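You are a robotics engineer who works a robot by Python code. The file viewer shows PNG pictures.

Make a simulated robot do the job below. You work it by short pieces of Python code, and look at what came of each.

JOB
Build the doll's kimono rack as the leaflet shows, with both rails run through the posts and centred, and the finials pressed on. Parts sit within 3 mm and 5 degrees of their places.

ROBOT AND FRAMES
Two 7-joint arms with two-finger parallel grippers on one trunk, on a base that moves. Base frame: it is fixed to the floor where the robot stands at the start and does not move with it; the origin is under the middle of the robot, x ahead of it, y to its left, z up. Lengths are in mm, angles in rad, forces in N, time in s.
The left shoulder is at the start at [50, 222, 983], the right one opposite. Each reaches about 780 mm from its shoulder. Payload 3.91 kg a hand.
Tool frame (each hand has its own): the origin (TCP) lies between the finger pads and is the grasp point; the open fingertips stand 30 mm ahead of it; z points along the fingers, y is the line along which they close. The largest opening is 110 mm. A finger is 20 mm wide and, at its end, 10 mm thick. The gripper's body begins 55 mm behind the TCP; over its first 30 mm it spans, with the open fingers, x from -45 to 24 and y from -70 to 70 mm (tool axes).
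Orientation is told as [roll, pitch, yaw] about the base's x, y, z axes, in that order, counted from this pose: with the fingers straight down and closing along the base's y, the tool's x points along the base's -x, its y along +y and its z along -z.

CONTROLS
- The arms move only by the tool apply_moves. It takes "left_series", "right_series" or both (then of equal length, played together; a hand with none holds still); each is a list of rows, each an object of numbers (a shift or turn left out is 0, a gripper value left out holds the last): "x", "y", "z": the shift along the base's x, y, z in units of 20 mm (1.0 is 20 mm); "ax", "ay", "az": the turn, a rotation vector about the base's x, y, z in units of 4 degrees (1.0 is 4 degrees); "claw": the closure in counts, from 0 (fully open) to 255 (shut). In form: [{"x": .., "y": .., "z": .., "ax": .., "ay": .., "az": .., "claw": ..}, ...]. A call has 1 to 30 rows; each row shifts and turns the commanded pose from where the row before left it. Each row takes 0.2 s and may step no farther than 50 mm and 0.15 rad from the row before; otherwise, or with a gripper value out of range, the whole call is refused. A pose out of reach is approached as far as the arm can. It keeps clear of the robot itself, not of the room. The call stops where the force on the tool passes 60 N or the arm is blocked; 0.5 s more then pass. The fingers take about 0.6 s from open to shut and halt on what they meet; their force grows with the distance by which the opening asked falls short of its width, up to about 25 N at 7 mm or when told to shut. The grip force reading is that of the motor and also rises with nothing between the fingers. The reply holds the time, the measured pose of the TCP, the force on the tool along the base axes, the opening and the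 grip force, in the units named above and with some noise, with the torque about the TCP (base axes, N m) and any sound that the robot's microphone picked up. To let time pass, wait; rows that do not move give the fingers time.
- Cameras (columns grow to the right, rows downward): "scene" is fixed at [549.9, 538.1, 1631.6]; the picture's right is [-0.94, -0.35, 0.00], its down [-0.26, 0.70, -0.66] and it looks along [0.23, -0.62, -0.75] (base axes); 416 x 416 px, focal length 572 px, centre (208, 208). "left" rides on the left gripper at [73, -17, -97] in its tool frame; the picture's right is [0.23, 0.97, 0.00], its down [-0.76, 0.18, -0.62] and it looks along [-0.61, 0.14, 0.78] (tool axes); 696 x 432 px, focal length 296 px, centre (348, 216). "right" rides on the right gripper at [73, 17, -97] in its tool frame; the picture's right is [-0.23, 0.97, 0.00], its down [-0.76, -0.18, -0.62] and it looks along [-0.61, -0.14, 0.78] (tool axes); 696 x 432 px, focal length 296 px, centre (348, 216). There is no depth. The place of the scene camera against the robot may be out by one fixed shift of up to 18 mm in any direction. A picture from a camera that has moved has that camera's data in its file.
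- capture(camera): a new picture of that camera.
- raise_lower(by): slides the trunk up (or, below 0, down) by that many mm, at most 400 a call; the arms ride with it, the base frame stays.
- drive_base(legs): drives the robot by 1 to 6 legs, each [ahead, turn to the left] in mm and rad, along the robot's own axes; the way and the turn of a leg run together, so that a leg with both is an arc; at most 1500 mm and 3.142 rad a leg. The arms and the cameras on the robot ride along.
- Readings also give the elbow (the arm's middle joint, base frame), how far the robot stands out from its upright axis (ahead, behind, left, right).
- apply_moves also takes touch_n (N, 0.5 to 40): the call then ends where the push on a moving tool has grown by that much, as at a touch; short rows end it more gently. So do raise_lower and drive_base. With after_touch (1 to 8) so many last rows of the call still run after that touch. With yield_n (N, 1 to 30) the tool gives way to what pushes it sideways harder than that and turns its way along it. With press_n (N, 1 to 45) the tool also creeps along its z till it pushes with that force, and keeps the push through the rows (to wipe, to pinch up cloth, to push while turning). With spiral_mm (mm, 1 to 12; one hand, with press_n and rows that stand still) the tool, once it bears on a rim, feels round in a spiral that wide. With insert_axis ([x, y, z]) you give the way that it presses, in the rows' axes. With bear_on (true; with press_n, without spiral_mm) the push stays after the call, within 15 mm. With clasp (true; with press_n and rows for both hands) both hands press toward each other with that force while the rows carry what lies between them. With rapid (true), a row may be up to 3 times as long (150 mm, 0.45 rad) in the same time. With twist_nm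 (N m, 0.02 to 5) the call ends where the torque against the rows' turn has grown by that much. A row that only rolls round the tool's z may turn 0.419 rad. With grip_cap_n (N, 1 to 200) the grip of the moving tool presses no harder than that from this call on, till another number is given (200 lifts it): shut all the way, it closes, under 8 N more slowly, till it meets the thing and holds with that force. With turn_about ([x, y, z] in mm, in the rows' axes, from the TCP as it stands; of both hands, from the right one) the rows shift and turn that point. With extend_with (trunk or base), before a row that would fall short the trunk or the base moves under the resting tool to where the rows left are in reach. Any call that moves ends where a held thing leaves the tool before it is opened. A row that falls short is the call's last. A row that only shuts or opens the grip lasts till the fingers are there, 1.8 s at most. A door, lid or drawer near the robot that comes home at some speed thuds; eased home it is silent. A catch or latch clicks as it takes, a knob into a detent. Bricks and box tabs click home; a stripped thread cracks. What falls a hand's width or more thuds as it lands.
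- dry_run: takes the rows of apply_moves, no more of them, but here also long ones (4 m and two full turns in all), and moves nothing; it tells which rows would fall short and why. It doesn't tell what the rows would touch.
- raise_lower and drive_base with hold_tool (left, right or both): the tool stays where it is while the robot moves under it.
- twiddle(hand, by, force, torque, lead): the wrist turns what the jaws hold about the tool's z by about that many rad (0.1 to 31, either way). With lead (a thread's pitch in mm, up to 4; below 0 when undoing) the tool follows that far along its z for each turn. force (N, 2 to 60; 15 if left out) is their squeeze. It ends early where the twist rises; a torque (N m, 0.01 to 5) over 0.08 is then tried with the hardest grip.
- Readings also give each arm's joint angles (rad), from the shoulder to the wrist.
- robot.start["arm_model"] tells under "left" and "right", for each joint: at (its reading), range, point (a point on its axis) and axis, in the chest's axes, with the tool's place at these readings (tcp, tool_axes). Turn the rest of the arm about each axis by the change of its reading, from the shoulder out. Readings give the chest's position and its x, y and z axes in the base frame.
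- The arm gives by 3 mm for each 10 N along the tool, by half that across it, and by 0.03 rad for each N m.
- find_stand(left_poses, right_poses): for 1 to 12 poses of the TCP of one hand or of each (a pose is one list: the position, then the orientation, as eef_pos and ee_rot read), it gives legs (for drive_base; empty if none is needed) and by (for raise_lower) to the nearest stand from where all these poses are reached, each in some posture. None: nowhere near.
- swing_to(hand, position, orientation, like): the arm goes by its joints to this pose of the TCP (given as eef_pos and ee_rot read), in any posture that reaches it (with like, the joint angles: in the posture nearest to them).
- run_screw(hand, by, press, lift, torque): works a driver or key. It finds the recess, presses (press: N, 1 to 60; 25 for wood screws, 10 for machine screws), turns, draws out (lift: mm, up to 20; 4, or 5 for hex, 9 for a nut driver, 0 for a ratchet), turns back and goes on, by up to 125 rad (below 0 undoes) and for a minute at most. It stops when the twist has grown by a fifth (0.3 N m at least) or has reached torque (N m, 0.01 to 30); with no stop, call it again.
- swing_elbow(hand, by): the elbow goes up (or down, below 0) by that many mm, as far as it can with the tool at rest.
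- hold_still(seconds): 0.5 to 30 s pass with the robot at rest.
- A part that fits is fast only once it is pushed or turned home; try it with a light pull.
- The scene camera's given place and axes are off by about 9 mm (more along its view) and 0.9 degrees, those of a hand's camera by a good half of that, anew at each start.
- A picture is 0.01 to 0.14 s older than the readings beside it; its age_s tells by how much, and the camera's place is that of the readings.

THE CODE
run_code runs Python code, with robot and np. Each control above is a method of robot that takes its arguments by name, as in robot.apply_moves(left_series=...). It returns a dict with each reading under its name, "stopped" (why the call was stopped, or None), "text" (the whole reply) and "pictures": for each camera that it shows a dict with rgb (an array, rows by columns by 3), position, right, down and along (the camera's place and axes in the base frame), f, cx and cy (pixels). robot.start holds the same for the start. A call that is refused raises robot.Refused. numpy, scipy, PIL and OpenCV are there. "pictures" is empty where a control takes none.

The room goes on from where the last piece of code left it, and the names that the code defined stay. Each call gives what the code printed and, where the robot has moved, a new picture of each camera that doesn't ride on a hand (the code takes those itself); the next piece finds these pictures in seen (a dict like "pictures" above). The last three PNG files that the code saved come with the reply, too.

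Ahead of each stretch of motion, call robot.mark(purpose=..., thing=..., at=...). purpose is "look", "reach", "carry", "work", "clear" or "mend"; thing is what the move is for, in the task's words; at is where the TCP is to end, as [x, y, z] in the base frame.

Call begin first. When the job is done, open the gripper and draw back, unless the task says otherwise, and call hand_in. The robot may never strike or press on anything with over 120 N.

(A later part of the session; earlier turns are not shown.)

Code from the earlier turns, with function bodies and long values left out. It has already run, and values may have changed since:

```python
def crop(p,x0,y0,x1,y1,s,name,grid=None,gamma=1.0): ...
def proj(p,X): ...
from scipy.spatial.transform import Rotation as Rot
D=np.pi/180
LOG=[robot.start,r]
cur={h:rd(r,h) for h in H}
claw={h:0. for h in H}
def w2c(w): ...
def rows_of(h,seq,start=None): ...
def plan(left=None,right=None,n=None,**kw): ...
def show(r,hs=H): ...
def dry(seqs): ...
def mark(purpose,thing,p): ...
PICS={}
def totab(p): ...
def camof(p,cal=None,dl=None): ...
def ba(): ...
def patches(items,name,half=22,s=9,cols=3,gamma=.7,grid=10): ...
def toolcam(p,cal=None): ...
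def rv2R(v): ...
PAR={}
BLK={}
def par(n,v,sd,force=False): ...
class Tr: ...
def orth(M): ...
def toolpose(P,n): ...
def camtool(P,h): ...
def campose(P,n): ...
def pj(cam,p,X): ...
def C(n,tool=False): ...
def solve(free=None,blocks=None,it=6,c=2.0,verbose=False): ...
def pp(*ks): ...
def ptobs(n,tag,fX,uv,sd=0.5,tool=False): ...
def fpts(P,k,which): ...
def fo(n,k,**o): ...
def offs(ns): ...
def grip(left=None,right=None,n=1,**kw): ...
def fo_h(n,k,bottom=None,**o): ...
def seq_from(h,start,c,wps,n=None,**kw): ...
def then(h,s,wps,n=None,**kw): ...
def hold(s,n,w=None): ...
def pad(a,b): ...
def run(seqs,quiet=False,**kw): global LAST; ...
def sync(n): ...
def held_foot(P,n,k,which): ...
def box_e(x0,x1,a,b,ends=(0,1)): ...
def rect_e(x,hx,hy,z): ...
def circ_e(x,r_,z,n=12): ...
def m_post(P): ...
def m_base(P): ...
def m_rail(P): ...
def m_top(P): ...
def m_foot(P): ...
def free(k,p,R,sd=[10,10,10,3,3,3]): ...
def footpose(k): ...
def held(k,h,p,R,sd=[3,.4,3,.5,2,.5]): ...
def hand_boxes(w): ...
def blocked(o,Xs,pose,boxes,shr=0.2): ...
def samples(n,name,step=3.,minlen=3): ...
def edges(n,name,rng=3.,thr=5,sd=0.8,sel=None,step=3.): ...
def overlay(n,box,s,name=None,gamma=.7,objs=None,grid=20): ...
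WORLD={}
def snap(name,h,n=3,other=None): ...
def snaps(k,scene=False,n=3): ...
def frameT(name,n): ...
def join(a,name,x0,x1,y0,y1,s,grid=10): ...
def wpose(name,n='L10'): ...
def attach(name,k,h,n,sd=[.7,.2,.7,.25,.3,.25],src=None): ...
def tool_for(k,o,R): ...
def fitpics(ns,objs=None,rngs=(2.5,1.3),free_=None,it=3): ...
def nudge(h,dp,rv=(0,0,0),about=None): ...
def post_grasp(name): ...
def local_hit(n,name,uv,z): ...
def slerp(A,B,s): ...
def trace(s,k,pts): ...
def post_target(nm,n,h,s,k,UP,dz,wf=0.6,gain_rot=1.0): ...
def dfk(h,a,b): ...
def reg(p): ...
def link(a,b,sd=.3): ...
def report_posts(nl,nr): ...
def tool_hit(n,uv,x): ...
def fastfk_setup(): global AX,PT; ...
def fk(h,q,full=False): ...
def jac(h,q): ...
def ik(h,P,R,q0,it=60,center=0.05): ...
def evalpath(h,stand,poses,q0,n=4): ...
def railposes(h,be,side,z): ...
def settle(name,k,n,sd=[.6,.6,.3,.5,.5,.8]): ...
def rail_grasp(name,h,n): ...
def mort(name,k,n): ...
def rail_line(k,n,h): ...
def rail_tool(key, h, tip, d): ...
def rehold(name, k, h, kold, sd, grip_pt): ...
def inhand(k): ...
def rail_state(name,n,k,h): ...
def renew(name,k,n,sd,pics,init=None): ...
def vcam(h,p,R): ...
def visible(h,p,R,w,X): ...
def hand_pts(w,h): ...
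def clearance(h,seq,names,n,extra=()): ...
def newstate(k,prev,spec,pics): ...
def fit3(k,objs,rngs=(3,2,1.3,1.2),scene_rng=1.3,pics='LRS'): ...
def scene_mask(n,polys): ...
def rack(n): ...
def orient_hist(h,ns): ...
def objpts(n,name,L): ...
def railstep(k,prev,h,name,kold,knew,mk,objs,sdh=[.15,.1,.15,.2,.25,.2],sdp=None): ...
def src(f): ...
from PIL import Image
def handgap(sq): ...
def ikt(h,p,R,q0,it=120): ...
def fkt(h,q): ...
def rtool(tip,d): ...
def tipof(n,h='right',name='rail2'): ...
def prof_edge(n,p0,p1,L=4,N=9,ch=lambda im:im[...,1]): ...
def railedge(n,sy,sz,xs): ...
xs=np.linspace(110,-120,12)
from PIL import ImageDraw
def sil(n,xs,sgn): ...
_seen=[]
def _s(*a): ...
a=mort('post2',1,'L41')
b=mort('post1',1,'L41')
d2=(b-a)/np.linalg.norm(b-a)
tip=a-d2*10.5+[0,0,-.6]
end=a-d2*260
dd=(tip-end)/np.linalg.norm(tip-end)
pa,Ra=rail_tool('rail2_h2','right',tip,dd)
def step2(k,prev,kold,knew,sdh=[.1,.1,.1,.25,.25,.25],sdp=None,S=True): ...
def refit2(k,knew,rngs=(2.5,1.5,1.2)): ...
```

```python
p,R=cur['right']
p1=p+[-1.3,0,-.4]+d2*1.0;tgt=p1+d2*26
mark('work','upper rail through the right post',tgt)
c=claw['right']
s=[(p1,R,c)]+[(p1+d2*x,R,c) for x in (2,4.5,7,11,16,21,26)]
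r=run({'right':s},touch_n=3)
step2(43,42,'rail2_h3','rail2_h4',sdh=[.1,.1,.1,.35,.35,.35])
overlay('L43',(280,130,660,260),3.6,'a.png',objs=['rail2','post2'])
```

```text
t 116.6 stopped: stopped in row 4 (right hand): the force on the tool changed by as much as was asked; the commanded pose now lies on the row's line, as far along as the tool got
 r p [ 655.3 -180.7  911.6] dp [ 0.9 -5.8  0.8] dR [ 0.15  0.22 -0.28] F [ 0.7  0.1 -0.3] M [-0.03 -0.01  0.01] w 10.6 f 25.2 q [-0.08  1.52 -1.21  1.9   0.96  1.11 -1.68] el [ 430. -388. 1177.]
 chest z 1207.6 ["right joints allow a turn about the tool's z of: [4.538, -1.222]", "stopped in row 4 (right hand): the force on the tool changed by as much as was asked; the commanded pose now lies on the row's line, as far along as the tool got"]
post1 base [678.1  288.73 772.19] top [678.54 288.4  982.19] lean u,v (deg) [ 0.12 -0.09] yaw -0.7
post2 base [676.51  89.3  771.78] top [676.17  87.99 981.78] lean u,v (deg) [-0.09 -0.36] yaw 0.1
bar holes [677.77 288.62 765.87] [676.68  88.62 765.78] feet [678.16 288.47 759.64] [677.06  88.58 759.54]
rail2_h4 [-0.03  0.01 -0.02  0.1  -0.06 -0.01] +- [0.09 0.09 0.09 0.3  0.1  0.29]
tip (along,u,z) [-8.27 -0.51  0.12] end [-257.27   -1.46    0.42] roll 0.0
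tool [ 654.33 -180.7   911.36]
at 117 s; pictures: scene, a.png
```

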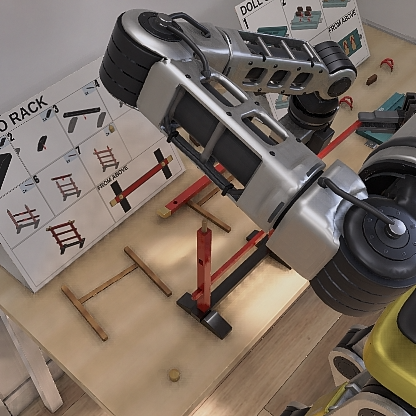

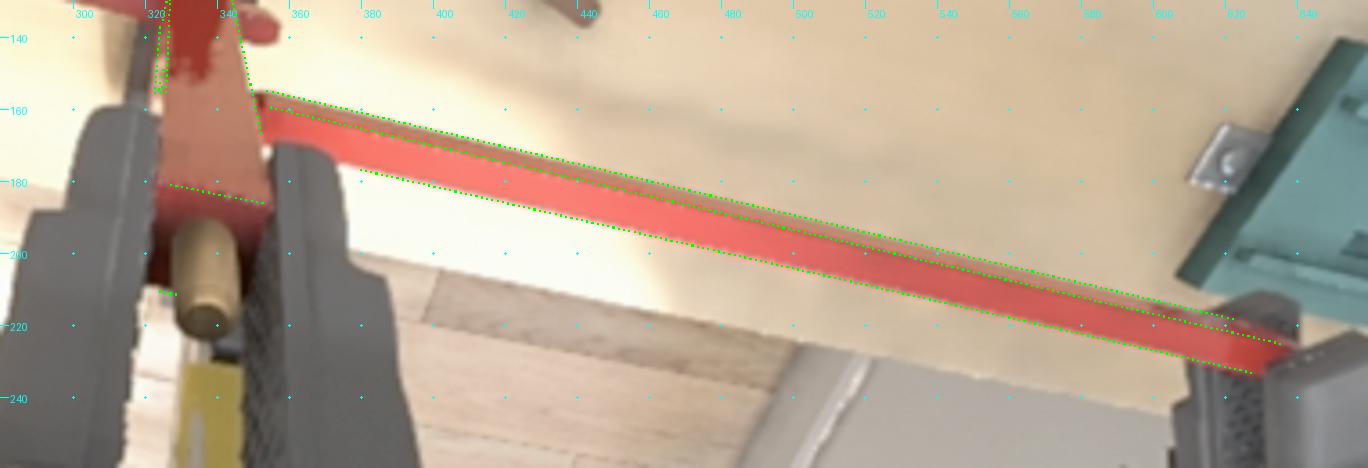

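```python
def scene_slope(n,x0=100,x1=10):
    res=[]
    for sg in ((1,-1),(-1,1)):
        P_=sil(n,[x0,x1],sg)
        for ch in (lambda im:im[...,1],lambda im:im[...,0]-im[...,1]):
            e=prof_edge(n,P_[0]+.5,P_[1]+.5,L=2.2,N=14,ch=ch);xs=np.linspace(x0,x1,14);k0=3 if sg[0]<0 else 0
            f=np.polyfit(116-xs[k0:],e[k0:],1);res.append((round(f[1],2),round(f[0]*240,2),round(np.std(e[k0:]-np.polyval(f,116-xs[k0:])),2)))
    # px (up-left) per mm of tip height along the left camera's line of sight
    o,R=wpose('rail2',n);X=o+R@[30,0,0];t=P_[1]-P_[0];t/=np.linalg.norm(t);nn=np.array([-t[1],t[0]])
    g=(proj(C(n),X+[.25,0,1])-proj(C(n),X))@nn
    print(n,'offset at grip, slope to tip (px), rms',res,'px/mm',g.round(3))
for n in('S41','S42','S43'): scene_slope(n)
for n in ('R39','R42','R43'):
    for nm,ch in (('G',lambda im:im[...,1]),('R-G',lambda im:im[...,0]-im[...,1])):
        print(n,nm,prof_edge(n,(348,194.5),(358,208.5),L=2.6,N=8,ch=ch).round(2))
    P_=railedge(n,1,1,xs);t=np.array([10,14.])/np.hypot(10,14);nn=np.array([-t[1],t[0]])
    al=(P_-[348,194.5])@t;of=(P_-[348,194.5])@nn;print('  model',np.interp(np.linspace(0,17.2,8),al,of).round(2))
```

```text
S41 offset at grip, slope to tip (px), rms [(np.float64(-0.15), np.float64(1.61), np.float64(0.07)), (np.float64(-0.12), np.float64(1.0), np.float64(0.03)), (np.float64(-0.1), np.float64(1.72), np.float64(0.1)), (np.float64(0.35), np.float64(0.44), np.float64(0.04))] px/mm 0.344
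S42 offset at grip, slope to tip (px), rms [(np.float64(0.51), np.float64(-3.11), np.float64(0.73)), (np.float64(-0.09), np.float64(0.49), np.float64(0.11)), (np.float64(-0.1), np.float64(1.23), np.float64(0.05)), (np.float64(0.21), np.float64(0.53), np.float64(0.03))] px/mm 0.358
S43 offset at grip, slope to tip (px), rms [(np.float64(0.98), np.float64(-4.2), np.float64(1.03)), (np.float64(0.03), np.float64(0.73), np.float64(0.04)), (np.float64(0.1), np.float64(1.41), np.float64(0.05)), (np.float64(0.39), np.float64(0.31), np.float64(0.02))] px/mm 0.357
R39 G [ 1.42  0.51 -0.05 -0.04  0.08  0.03  0.01  0.26]
R39 R-G [ 0.05 -0.03 -0.16 -0.18 -0.17 -0.2  -0.17  0.01]
  model [ 0.35  0.27  0.2   0.12  0.05 -0.02 -0.1  -0.17]
R42 G [ 0.22  0.02 -0.14 -0.24  0.06  0.01 -0.07 -0.19]
R42 R-G [0.52 0.56 0.54 0.52 0.36 0.34 0.43 0.52]
  model [ 0.35  0.27  0.2   0.12  0.05 -0.02 -0.1  -0.17]
R43 G [ 0.13  0.04 -0.17  0.07  0.09  0.   -0.05 -0.14]
R43 R-G [0.64 0.67 0.74 0.56 0.38 0.35 0.43 0.54]
  model [ 0.35  0.27  0.2   0.12  0.05 -0.02 -0.1  -0.17]
at 117 s; pictures: none, as the robot has not moved
```

```python
for b_ in list(BLK):
    if b_.endswith(':e:rail2') and b_[:3] in('R39','R40','R41','R42','R43'): del BLK[b_]
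rehold('rail2','rail2_h5','right','rail2_h4',[.1,.1,.1,.1,.3,.1],[116,0,0])
PAR['rail2_h5'][3:]=[3.0/2.67*.42,.75/4.11,3.0/3.12*.58]
rehold('rail2','rail2_h6','right','rail2_h5',[.1,.1,.1,.1,.3,.1],[116,0,0])
for q in ('L43','R43','S43'): PICS[q]['world']['rail2']=WORLD['rail2']
BLK.pop('S43:e:rail2',None)
for it in range(2): edges('L43','rail2',rng=1.5);solve(it=3)
rail_state('rail2','R43',1,'right');pp('rail2_h6')
sync('R43')
a=mort('post2',1,'L43');b=mort('post1',1,'L43');b[2]=911.8;d2=(b-a)/np.linalg.norm(b-a)
pa,Ra=rail_tool('rail2_h6','right',a-d2*9.5,d2);print(pa,cur['right'][0],Rot.from_matrix(Ra@cur['right'][1].T).as_rotvec()/D)
mark('mend','upper rail, levelling its tip at the right post',pa)
r=run(plan(right=[(pa,Ra)],n=3))
def refit2(k,knew,rngs=(2.5,1.5,1.2)):
    for rng in rngs:
        for nm in ['post1','rail1','base','footA','footB','post2','rail2']: edges('L%s'%k,nm,rng=rng)
        for nm in ['post1','footA']: edges('S%s'%k,nm,rng=min(rng,1.5))
        for nm in ['post2','post1','footB','base','top']: edges('R%s'%k,nm,rng=min(rng,2))
        solve(it=3)
    rack('L%s'%k);pp(knew);rail_state('rail2','R%s'%k,1,'right');print('tool',toolpose(PAR,'R%s'%k)[0].round(2))
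step2(44,43,'rail2_h6','rail2_h7',sdh=[.05,.05,.05,.05,.2,.05])
scene_slope('S44')
```

```text
tip (along,u,z) [-8.24  0.25  3.13] end [-257.35   -1.45    0.28] roll 0.0
rail2_h6 [-0.    0.   -0.   -0.01 -0.03 -0.  ] +- [0.1  0.1  0.1  0.1  0.09 0.1 ]
[ 655.894 -182.139  911.47 ] [ 654.377 -180.724  911.379] [-0.706  0.01   0.391]
t 117.4 stopped: None
 r p [ 656.4 -182.1  911.1] dp [ 0.5  0.1 -0.4] dR [-0.13 -0.03  0.15] F [-0.2  0.7  0.3] M [-0.02 -0.02 -0.04] w 10.6 f 24.8 q [-0.08  1.53 -1.2   1.9   0.95  1.1  -1.68] el [ 430. -387. 1177.]
 chest z 1207.7 ["right joints allow a turn about the tool's z of: [4.538, -1.222]"]
post1 base [678.1  288.82 772.2 ] top [678.39 288.76 982.2 ] lean u,v (deg) [ 0.08 -0.02] yaw -0.7
post2 base [676.51  89.29 771.77] top [676.14  87.86 981.77] lean u,v (deg) [-0.1  -0.39] yaw 0.1
bar holes [677.75 288.64 765.87] [676.7   88.64 765.83] feet [678.15 288.46 759.62] [677.07  88.62 759.55]
rail2_h7 [ 0.    0.    0.   -0.    0.02 -0.  ] +- [0.05 0.05 0.05 0.05 0.08 0.05]
tip (along,u,z) [-9.84 -0.75 -1.26] end [-258.96   -0.33   -0.5 ] roll -0.02
tool [ 655.67 -182.59  910.74]
S44 offset at grip, slope to tip (px), rms [(np.float64(1.53), np.float64(-8.99), np.float64(1.86)), (np.float64(-0.06), np.float64(0.16), np.float64(0.03)), (np.float64(-0.08), np.float64(0.73), np.float64(0.11)), (np.float64(0.33), np.float64(-0.05), np.float64(0.01))] px/mm 0.354
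at 117 s; pictures: scene
```

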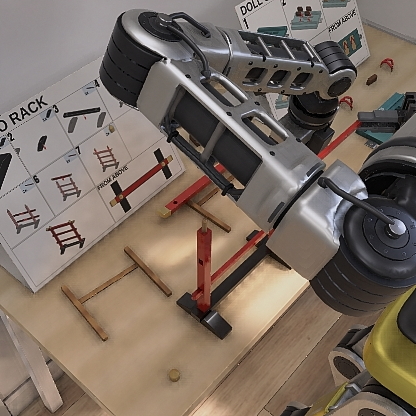

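```python
p,R=cur['right']
p1=p+[.5,0,.45];tgt=p1+d2*26
mark('work','upper rail through the right post',tgt)
c=claw['right']
s=[(p1+d2*x,R,c) for x in (1,3.5,6,10,15,20.5,26)]
r=run({'right':s},touch_n=3)
step2(45,44,'rail2_h7','rail2_h8',sdh=[.1,.1,.1,.25,.35,.25])
scene_slope('S45')
overlay('L45',(280,130,660,260),3.6,'a.png',objs=['rail2','post2'])
```

```text
t 119.2 stopped: None
 r p [ 656.3 -157.6  911.8] dp [-0.3 -1.4 -0.2] dR [0.12 0.03 0.15] F [-0.7 -0.5 -0.2] M [ 0.01 -0.03  0.02] w 10.6 f 24.9 q [-0.07  1.5  -1.19  1.96  0.98  1.04 -1.75] el [ 428. -387. 1167.]
 chest z 1207.7 ["right joints allow a turn about the tool's z of: [4.712, -1.222]"]
post1 base [678.12 288.87 772.2 ] top [678.32 288.86 982.2 ] lean u,v (deg) [ 0.05 -0.  ] yaw -0.7
post2 base [676.52  89.46 771.78] top [676.08  88.07 981.77] lean u,v (deg) [-0.12 -0.38] yaw 0.1
bar holes [677.74 288.64 765.87] [676.7   88.64 765.89] feet [678.14 288.45 759.61] [677.06  88.62 759.58]
rail2_h8 [-0.01  0.   -0.   -0.03 -0.07 -0.01] +- [0.1  0.1  0.1  0.25 0.11 0.25]
tip (along,u,z) [15.95  0.18 -0.  ] end [-233.17    0.63    0.16] roll 0.0
tool [ 656.82 -156.6   911.44]
S45 offset at grip, slope to tip (px), rms [(np.float64(-0.02), np.float64(0.45), np.float64(1.06)), (np.float64(0.44), np.float64(-1.47), np.float64(0.11)), (np.float64(0.16), np.float64(0.97), np.float64(0.05)), (np.float64(0.46), np.float64(-0.03), np.float64(0.02))] px/mm 0.36
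at 119 s; pictures: scene, a.png
```

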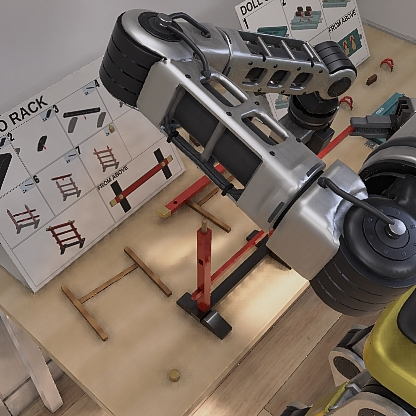

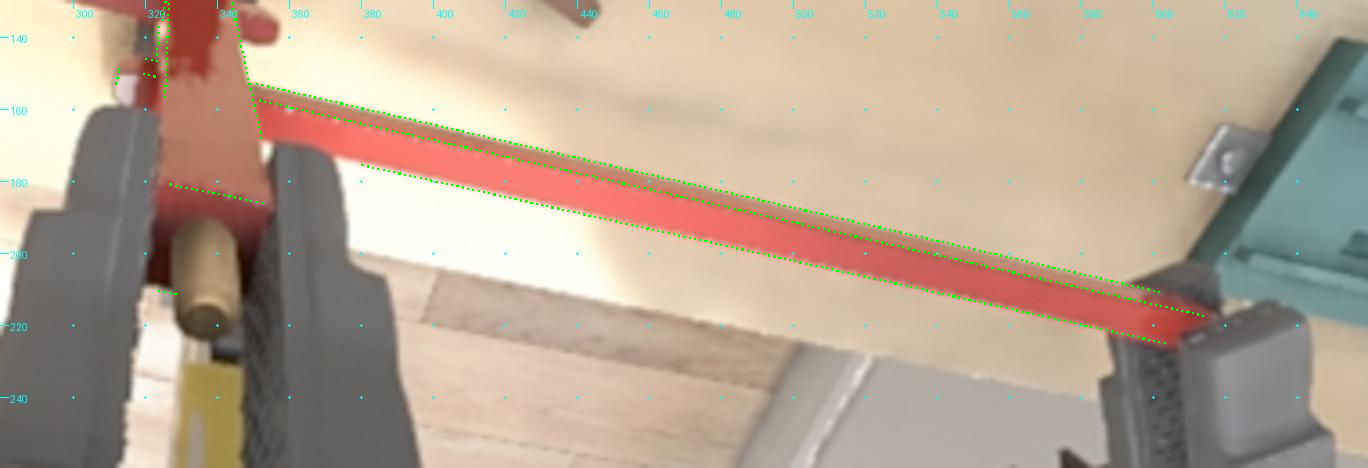

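```python
a,b,d2=rail_line(1,'L45','right');print(a,b,np.linalg.norm(b-a))
p,R=cur['right'];tgt=p+d2*165.5+[-.55,0,-.1]
sq=plan(right=[(tgt,R)],n=14)
dry({'right':sq['right']+[(tgt+d2*45,R,claw['right'])]})
mark('work','upper rail across to the left post',tgt)
r=run(sq,touch_n=4)
step2(46,45,'rail2_h8','rail2_h9',sdh=[.1,.1,.1,.3,.4,.3])
overlay('L46',(0,50,460,230),3,'a.png',objs=['rail2','post2','post1'])
overlay('L46',(0,55,110,125),12,'b.png',objs=['rail2','post1'])
```

```text
[676.224  88.537 911.576] [678.254 288.864 912.002] 200.33749301978963
15 rows; dry: every row is in reach
t 126.4 stopped: None
 r p [658.4   9.1 911.5] dp [ 0.6 -0.3 -0.7] dR [ 0.03 -0.04  0.15] F [-0.4 -0.1 -0.4] M [-0.    0.01 -0.01] w 10.6 f 25.3 q [-0.07  1.09 -1.16  2.17  1.29  0.68 -2.4 ] el [ 423. -345. 1057.]
 chest z 1207.4 ["right joints allow a turn about the tool's z of: [5.411, -2.793]"]
post1 base [678.18 288.84 772.2 ] top [678.39 288.87 982.2 ] lean u,v (deg) [0.06 0.01] yaw -0.9
post2 base [676.54  89.49 771.77] top [676.19  88.21 981.76] lean u,v (deg) [-0.1  -0.35] yaw 0.2
bar holes [677.74 288.61 765.87] [676.69  88.62 765.93] feet [678.15 288.44 759.61] [677.03  88.67 759.6 ]
rail2_h9 [-0.01 -0.   -0.01  0.    0.4   0.01] +- [0.1  0.1  0.1  0.24 0.09 0.22]
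tip (along,u,z) [181.26   0.72  -0.47] end [-67.87  -0.33  -0.18] roll -0.07
tool [657.71   8.78 911.41]
at 126 s; pictures: scene, a.png, b.png
```

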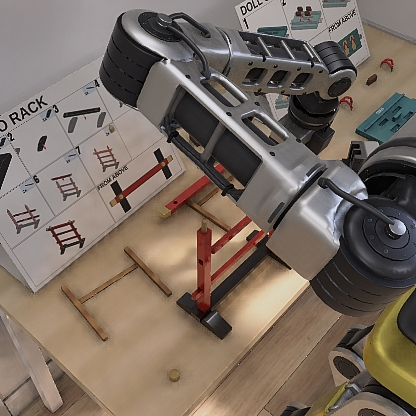

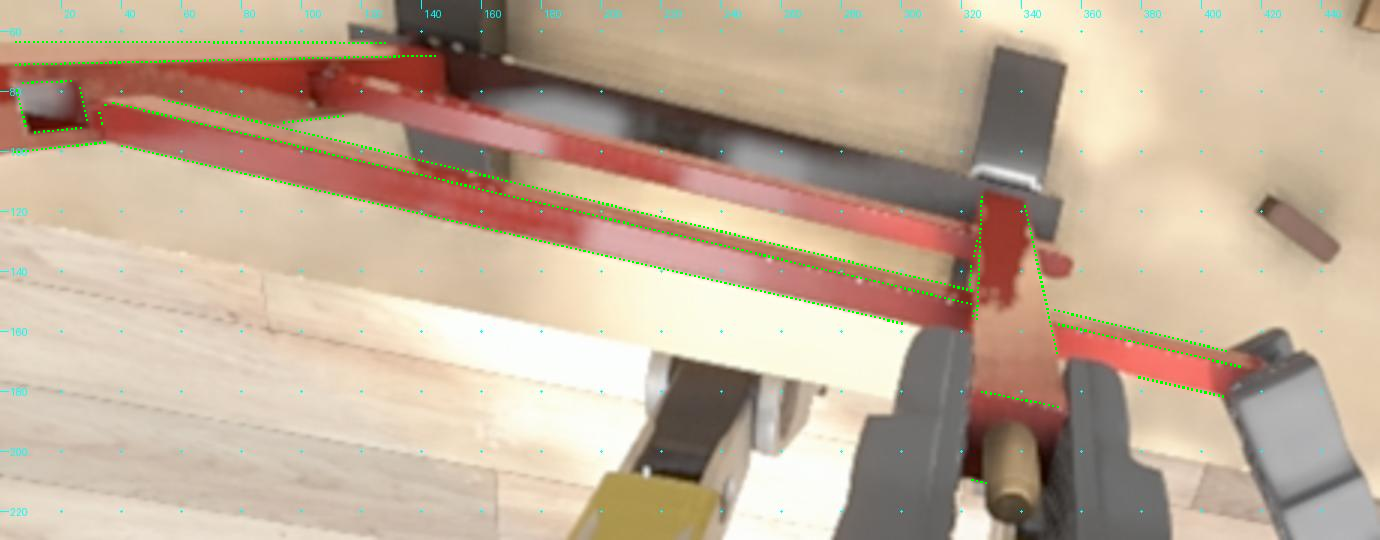

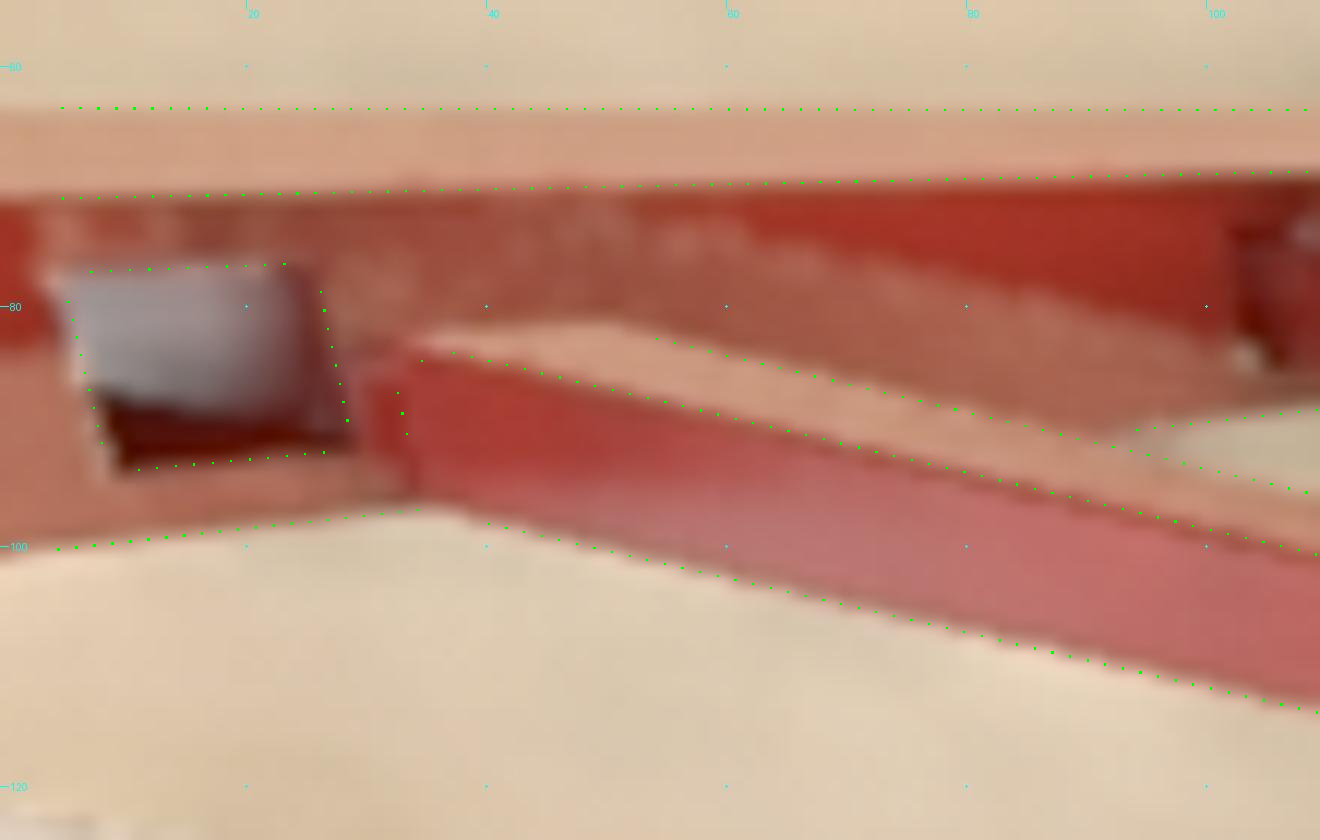

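```python
def tipcorners(n,name='rail2',sg=-1):
    o,R=wpose(name,n);hl,hy,hz,cl,cc=PAR['rail']
    A=np.array([o+R@[sg*hl,a*(hy-cc),b*(hz-cc)] for a,b in((1,1),(1,-1),(-1,-1),(-1,1))]);B=np.array([o+R@[sg*(hl-cl),a*hy,b*hz] for a,b in((1,1),(1,-1),(-1,-1),(-1,1))])
    return A,B
def drawtip(n,box,s,name,gamma=.8,k=1):
    x0,y0,x1,y1=box;im=PICS[n]['rgb'][y0:y1,x0:x1].astype(float);im=(255*(im/255)**gamma).astype(np.uint8)
    I=Image.fromarray(im).resize(((x1-x0)*s,(y1-y0)*s),Image.BICUBIC);J=I.copy();dr=ImageDraw.Draw(I)
    A,B=tipcorners(n)
    for X,col in((A,(0,255,0)),(B,(0,255,255))):
        for u,v in proj(C(n),X): dr.ellipse([(u-x0+OFF)*s-2,(v-y0+OFF)*s-2,(u-x0+OFF)*s+2,(v-y0+OFF)*s+2],fill=col)
    o,R=wpose('post1',n)
    for a in(-1,1):
        for b in(-1,1):
            X=mort('post1',k,n)+[a*4.45,-7.8,b*6.45];u,v=proj(C(n),X);dr.ellipse([(u-x0+OFF)*s-2,(v-y0+OFF)*s-2,(u-x0+OFF)*s+2,(v-y0+OFF)*s+2],fill=(255,255,0))
    W=Image.new('RGB',(I.width,I.height*2));W.paste(I,(0,0));W.paste(J,(0,I.height));W.save(name)
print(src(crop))
OFF=0.5
A,B=tipcorners('L46');print(A.round(1),proj(C('L46'),A).round(1),proj(C('L46'),B).round(1))
drawtip('L46',(0,70,64,102),20,'a.png')
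overlay('S46',(190,220,250,280),14,'b.png',objs=['rail2','post1'])
overlay('R46',(320,150,440,260),9,'c.png',objs=['rail2','post2','post1'])
```

```text
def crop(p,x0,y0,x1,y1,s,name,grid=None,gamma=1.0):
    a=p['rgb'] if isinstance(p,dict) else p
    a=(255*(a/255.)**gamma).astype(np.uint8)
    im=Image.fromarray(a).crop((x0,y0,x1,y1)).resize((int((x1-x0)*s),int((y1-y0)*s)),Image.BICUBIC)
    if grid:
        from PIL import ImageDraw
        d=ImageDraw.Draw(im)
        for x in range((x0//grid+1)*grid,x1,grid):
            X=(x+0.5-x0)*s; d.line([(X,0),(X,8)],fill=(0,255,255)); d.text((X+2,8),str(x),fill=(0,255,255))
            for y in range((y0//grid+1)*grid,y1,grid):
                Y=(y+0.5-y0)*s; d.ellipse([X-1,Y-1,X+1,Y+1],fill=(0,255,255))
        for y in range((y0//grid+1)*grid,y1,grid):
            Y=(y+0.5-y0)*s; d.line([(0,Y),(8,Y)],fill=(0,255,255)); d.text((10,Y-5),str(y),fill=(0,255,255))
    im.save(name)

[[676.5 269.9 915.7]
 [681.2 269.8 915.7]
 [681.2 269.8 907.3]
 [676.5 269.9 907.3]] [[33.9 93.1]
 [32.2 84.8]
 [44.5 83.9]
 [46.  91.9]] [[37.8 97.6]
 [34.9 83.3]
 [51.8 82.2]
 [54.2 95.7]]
at 126 s; pictures: a.png, b.png, c.png
```

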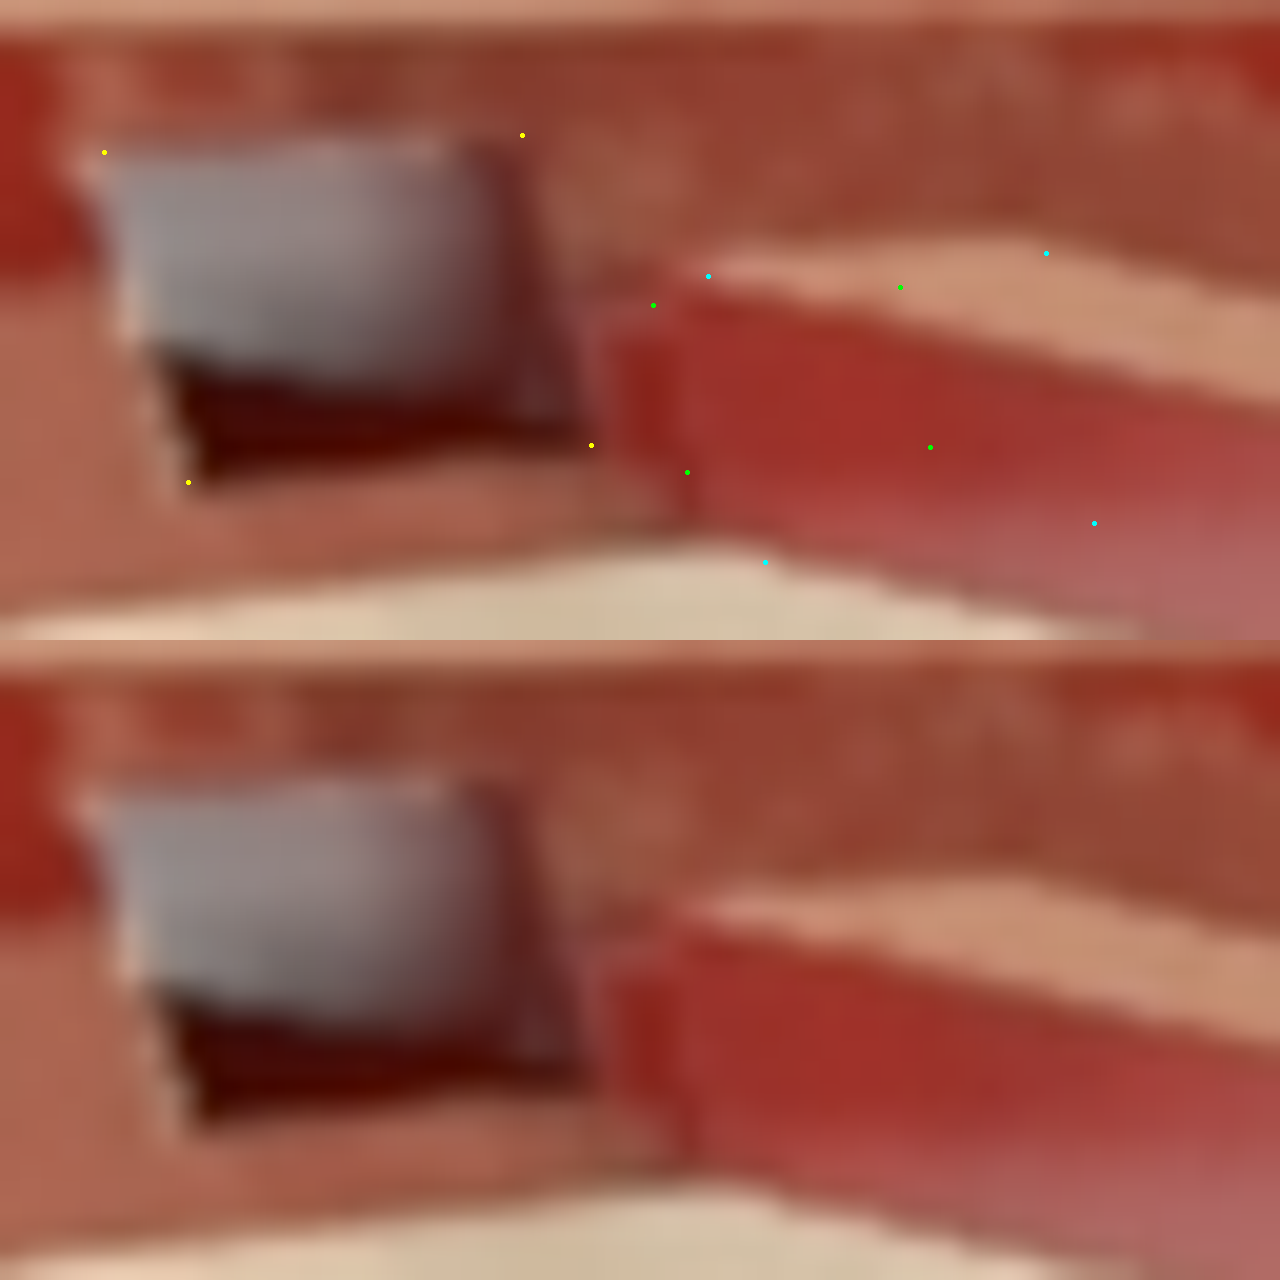

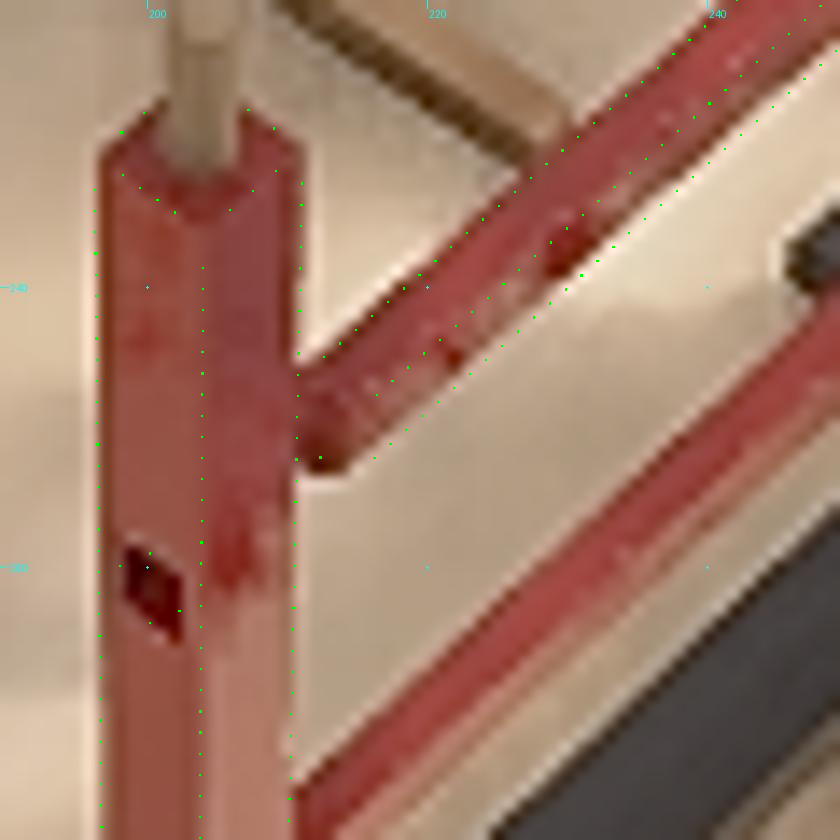

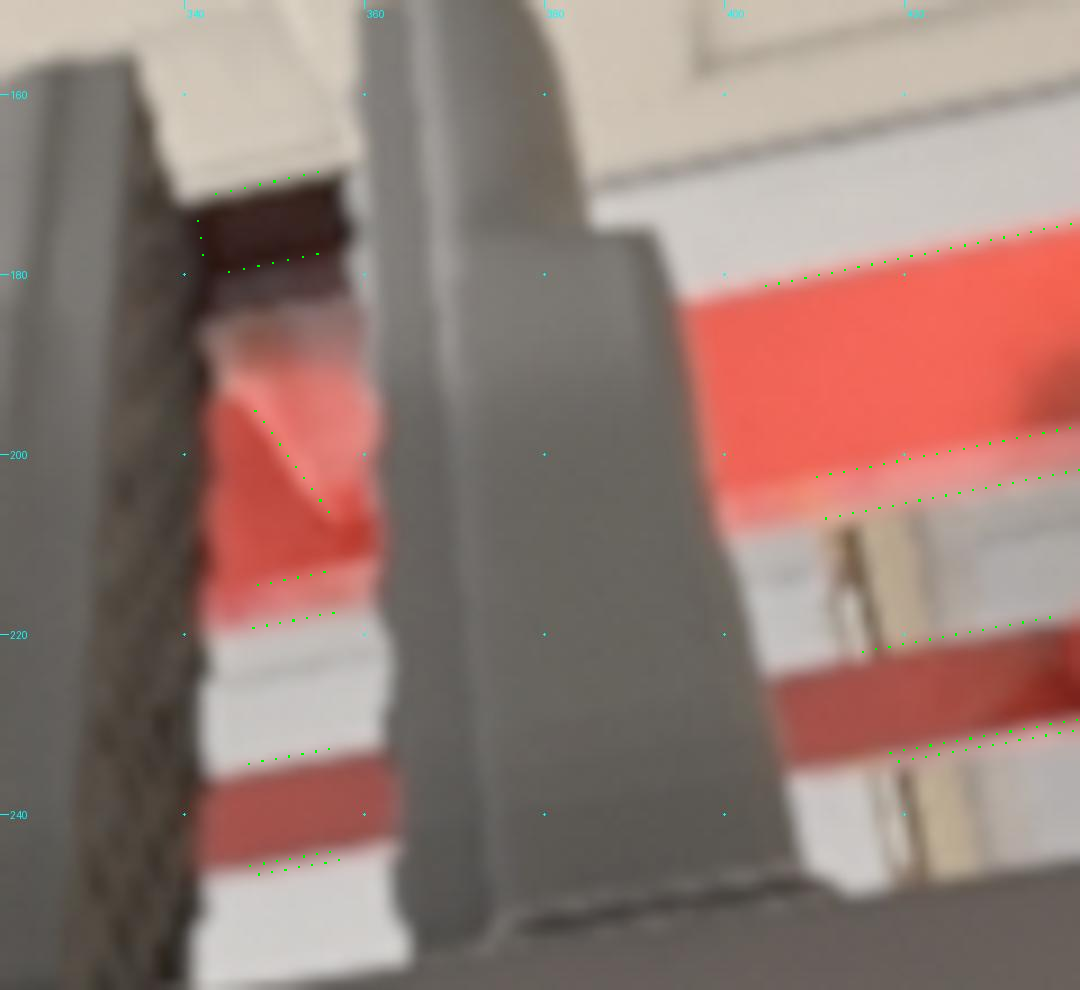

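```python
a,b,d2=rail_line(1,'L46','right')
p1,R1=nudge('right',d2*8.2,rv=(-.06,0,.2),about=a)
print(p1-cur['right'][0])
mark('work','upper rail to the left post',p1)
r=run(plan(right=[(p1,R1)],n=3),touch_n=3)
step2(47,46,'rail2_h9','rail2_h10',sdh=[.1,.1,.1,.2,.25,.2])
drawtip('L47',(0,70,64,102),20,'a.png')
overlay('S47',(190,220,250,280),14,'b.png',objs=['rail2','post1'])
```

```text
[0.36  8.136 0.101]
t 127.3 stopped: None
 r p [659.9  16.5 911.6] dp [ 1.7 -1.  -0.7] dR [ 0.09 -0.04 -0.05] F [ 0.2 -0.9  0.2] M [ 0.01  0.   -0.04] w 10.6 f 25.0 q [-0.07  1.06 -1.15  2.17  1.32  0.66 -2.44] el [ 420. -343. 1046.]
 chest z 1207.4 ["right joints allow a turn about the tool's z of: [5.411, -2.793]"]
post1 base [678.21 288.85 772.22] top [678.22 289.14 982.22] lean u,v (deg) [0.   0.08] yaw -1.0
post2 base [676.53  89.5  771.77] top [676.24  88.3  981.76] lean u,v (deg) [-0.08 -0.33] yaw 0.3
bar holes [677.75 288.58 765.87] [676.68  88.59 765.95] feet [678.15 288.43 759.6 ] [677.    88.71 759.66]
rail2_h10 [-0.03 -0.02  0.01  0.21  0.12  0.25] +- [0.1  0.1  0.1  0.17 0.08 0.15]
tip (along,u,z) [189.22   1.53   0.91] end [-59.93   0.1   -0.06] roll -0.05
tool [658.34  16.74 911.59]
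at 127 s; pictures: scene, a.png, b.png
```

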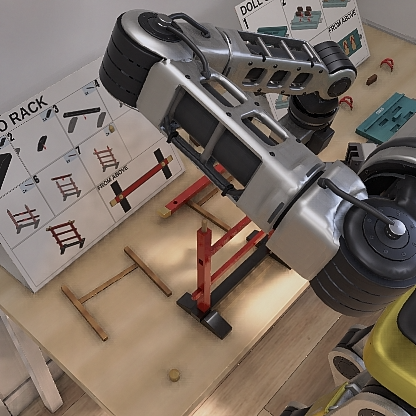

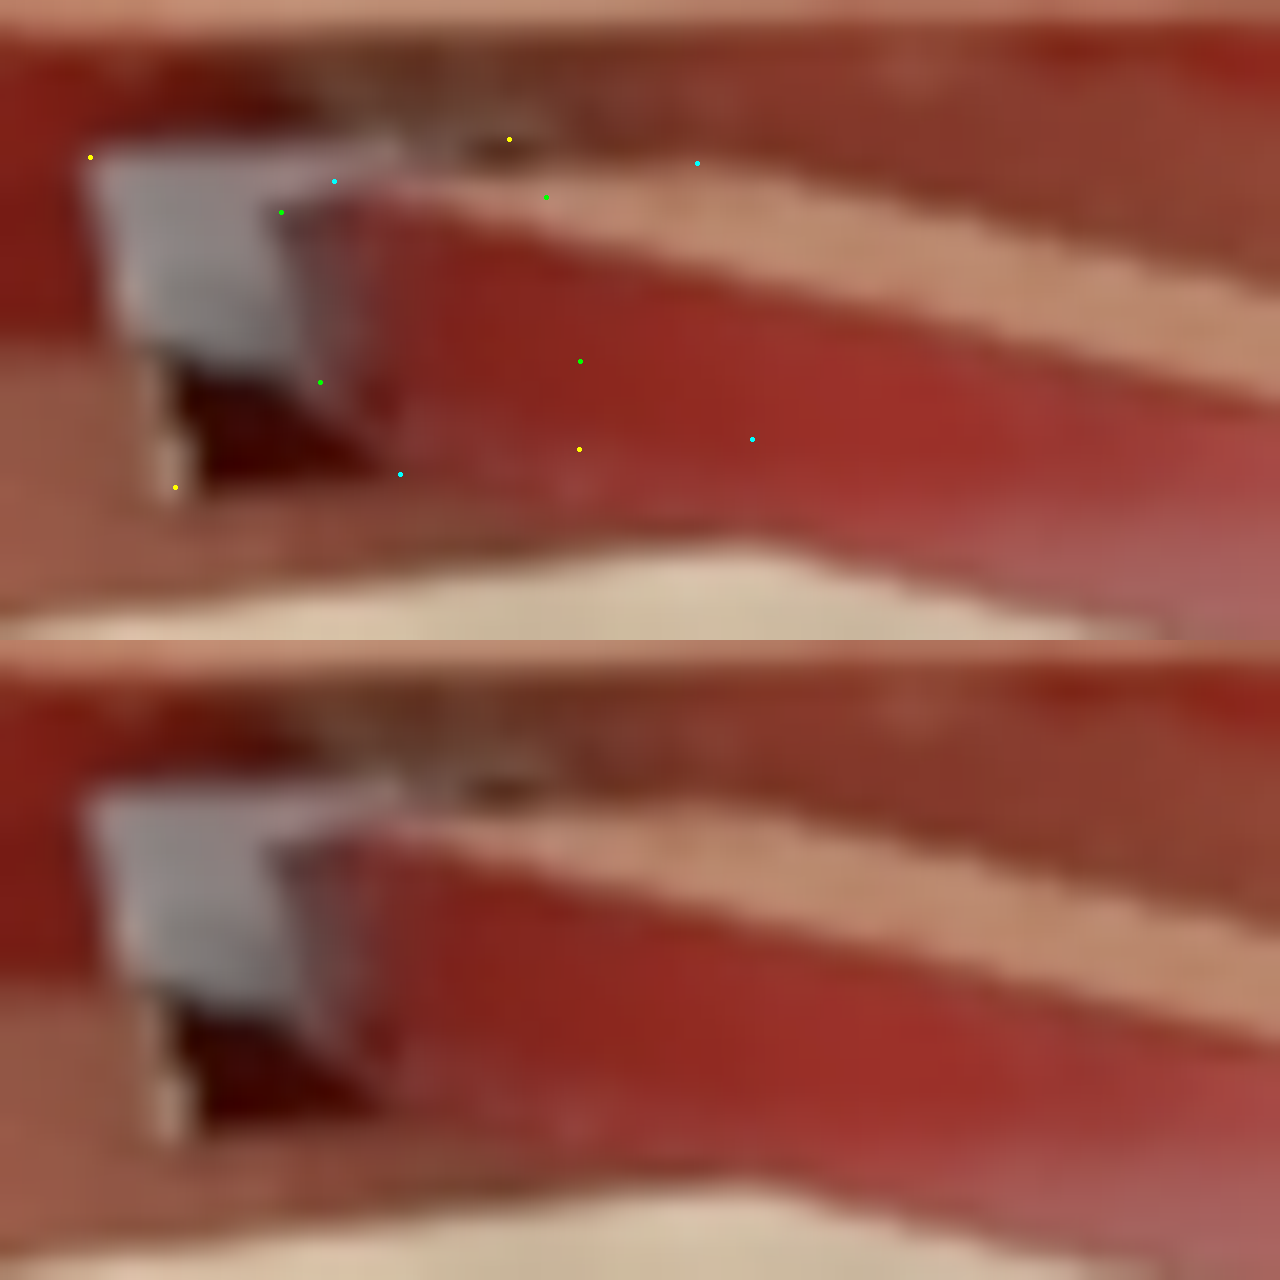

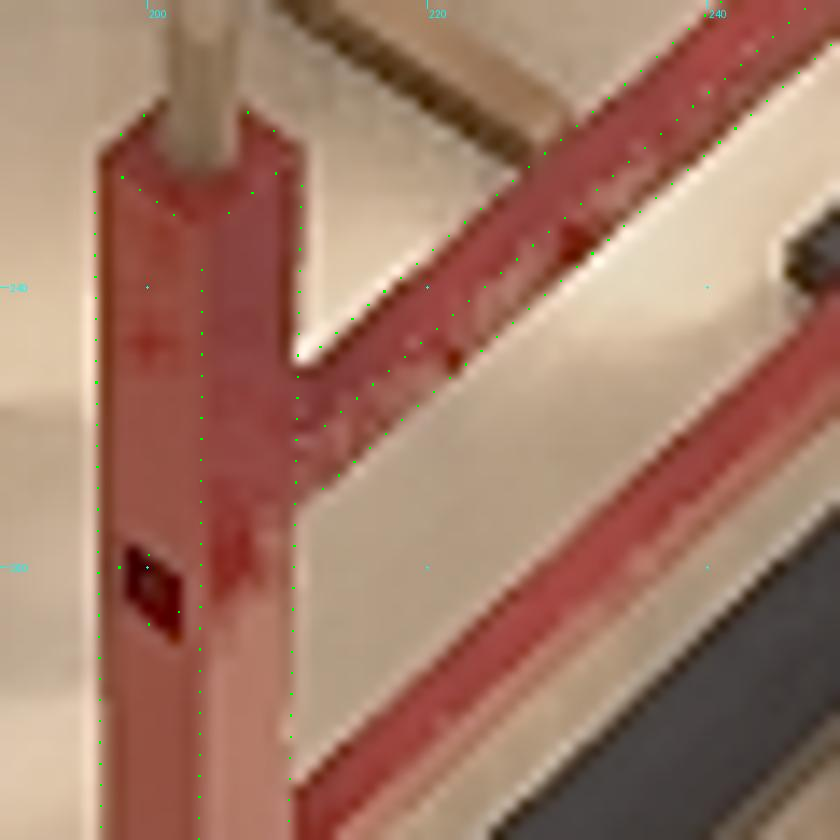

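```python
a,b,d2=rail_line(1,'L47','right')
p1,R1=nudge('right',d2*1.8+np.array([-.25,0,0]),rv=(-.2,0,.36),about=a)
print(p1-cur['right'][0])
mark('work','upper rail to the left post',p1)
r=run(plan(right=[(p1,R1)],n=2),touch_n=3)
step2(48,47,'rail2_h10','rail2_h11',sdh=[.1,.1,.1,.2,.25,.2])
drawtip('L48',(0,70,64,102),20,'a.png')
```

```text
[0.215 1.69  0.253]
t 127.9 stopped: None
 r p [659.1  17.8 912.4] dp [ 0.8 -1.3 -0.2] dR [ 0.24 -0.24 -0.01] F [ 1.2 -0.6  1.3] M [-0.01 -0.    0.01] w 10.6 f 25.1 q [-0.06  1.06 -1.15  2.17  1.31  0.65 -2.43] el [ 420. -343. 1046.]
 chest z 1207.4 ["right joints allow a turn about the tool's z of: [5.411, -2.793]"]
post1 base [678.26 288.82 772.28] top [678.41 288.96 982.28] lean u,v (deg) [0.04 0.04] yaw -1.1
post2 base [676.53  89.57 771.81] top [676.21  88.49 981.8 ] lean u,v (deg) [-0.09 -0.3 ] yaw 0.4
bar holes [677.76 288.56 765.85] [676.68  88.56 765.97] feet [678.16 288.41 759.57] [676.97  88.71 759.66]
rail2_h11 [-0.01 -0.01  0.01  0.09  0.02  0.13] +- [0.1  0.1  0.1  0.16 0.08 0.15]
tip (along,u,z) [190.7   -0.22   1.53] end [-58.46   0.09  -0.23] roll -0.05
tool [658.36  18.24 911.49]
at 128 s; pictures: scene, a.png
```

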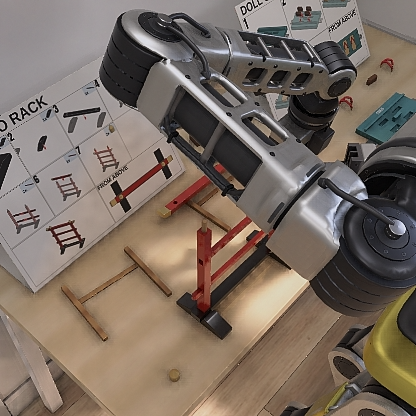

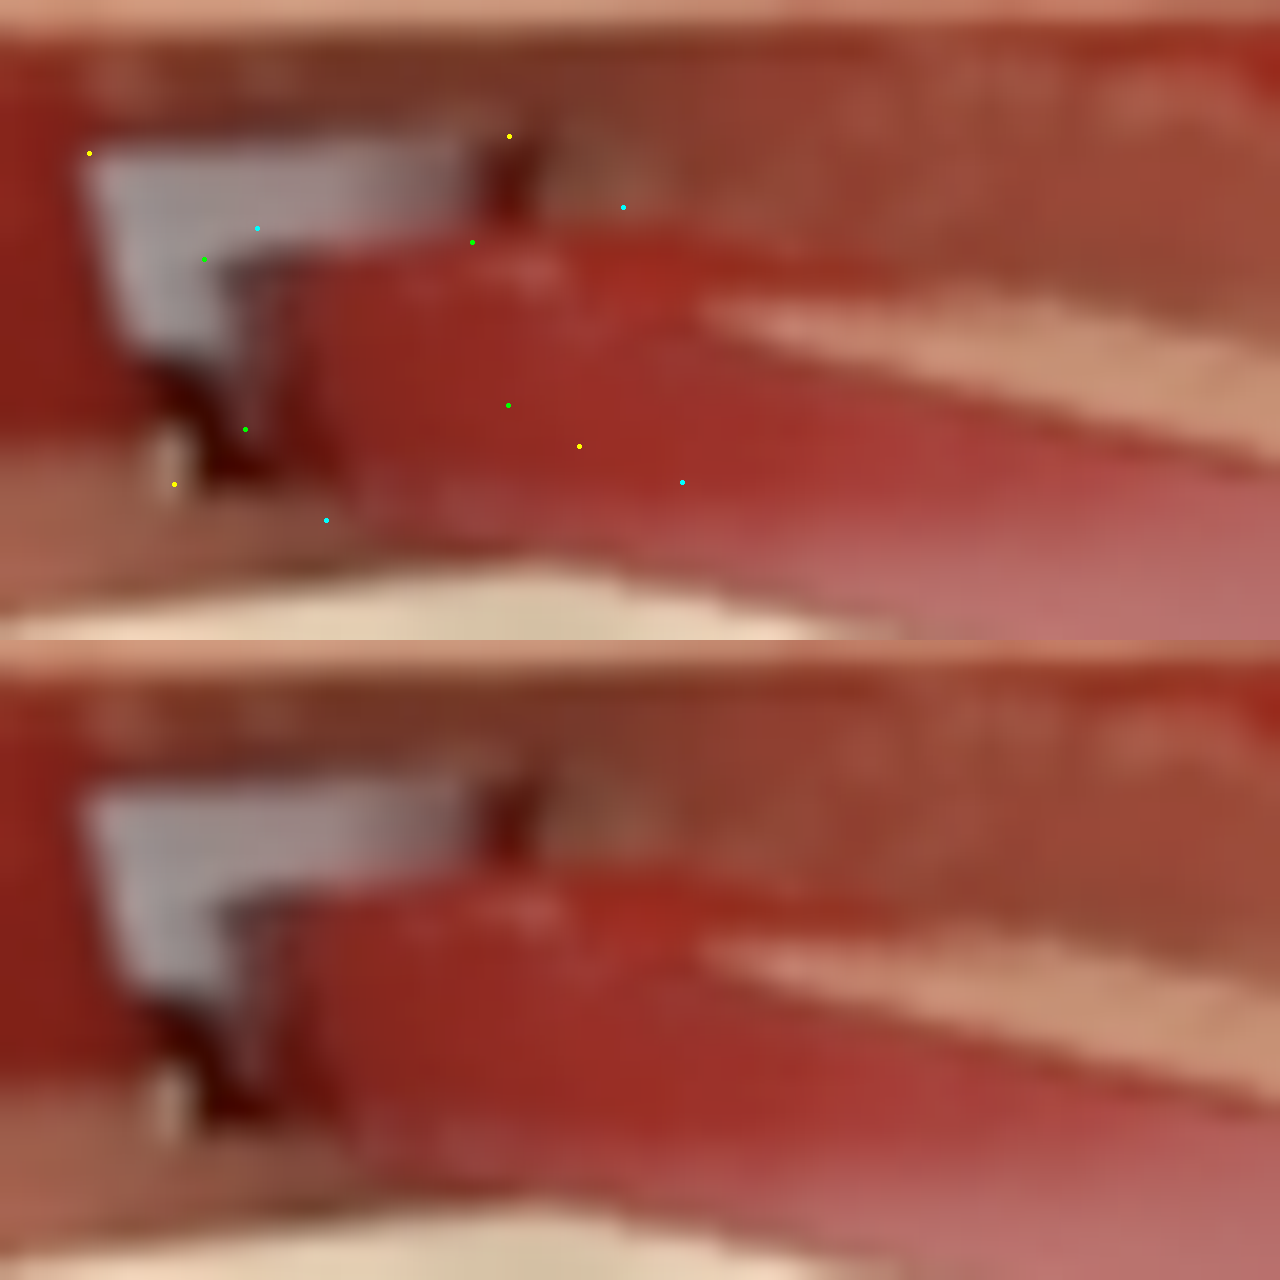

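```python
def hand_at(n):
    p,R=toolpose(PAR,n);q,Rq=inhand('rail2_h9');g=p+R@(q+Rq@np.array([116,0,0]));e=-(R@Rq)[:,0];return g.round(2),(e[[0,2]]*240).round(2)
for n in('R44','R45','R46','R47','R48'): print(n,hand_at(n))
for r_ in LOG[-5:]:
    p,R=fkt('right',np.array(r_['right_joint angles']));q,Rq=inhand('rail2_h9');p=p+[0,0,r_['chest position'][2]-1208.5];g=p+R@(q+Rq@np.array([116,0,0]));e=-(R@Rq)[:,0]
    print(r_['t'],g.round(2),(e[[0,2]]*240).round(2),r_['chest position'],r_['right_wrist_torque'])
A,B=tipcorners('L48');X=B[2]
for dX in np.eye(3): print(dX,(proj(C('L48'),X+dX)-proj(C('L48'),X)).round(2))
print(mort('post2',1,'L48'),mort('post1',1,'L48'))
# average several fresh pictures for a sharper look
ims=[robot.capture(camera='left')['pictures']['left']['rgb'].astype(float) for _ in range(6)]
av=np.mean(ims,0);PICS['L48']['rgb']=np.clip(av,0,255).astype(np.uint8)
drawtip('L48',(0,70,64,102),20,'a.png',gamma=.6)
```

```text
R44 (array([ 673.39, -161.98,  910.56]), array([ 3.35, -0.52]))
R45 (array([ 674.65, -136.05,  911.34]), array([3.57, 0.1 ]))
R46 (array([675.48,  29.49, 911.32]), array([ 3.34, -0.1 ]))
R47 (array([676.01,  37.31, 911.45]), array([ 3.02, -0.19]))
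R48 (array([675.9 ,  38.93, 911.32]), array([ 1.42, -0.05]))
117.4 [ 673.07 -163.25  909.28] [ 3.41 -1.01] [395.8, -15.1, 1207.7] [-0.03, -0.01, -0.04]
119.2 [ 674.85 -137.26  910.39] [ 3.85 -0.15] [395.8, -15.1, 1207.7] [0.0, -0.03, 0.02]
126.4 [675.65  29.31 910.76] [ 3.44 -0.22] [396.0, -14.7, 1207.4] [0.0, 0.01, -0.01]
127.3 [676.19  36.85 910.56] [ 3.42 -0.44] [396.0, -14.7, 1207.4] [0.01, 0.0, -0.04]
127.9 [676.17  38.47 910.38] [ 1.61 -0.34] [396.0, -14.7, 1207.4] [-0.01, 0.0, 0.01]
[1. 0. 0.] [-0.39 -1.78]
[0. 1. 0.] [-1.88 -0.42]
[0. 0. 1.] [-1.51  0.08]
[676.318  88.849 911.64 ] [678.357 288.911 912.11 ]
at 128 s; pictures: a.png
```

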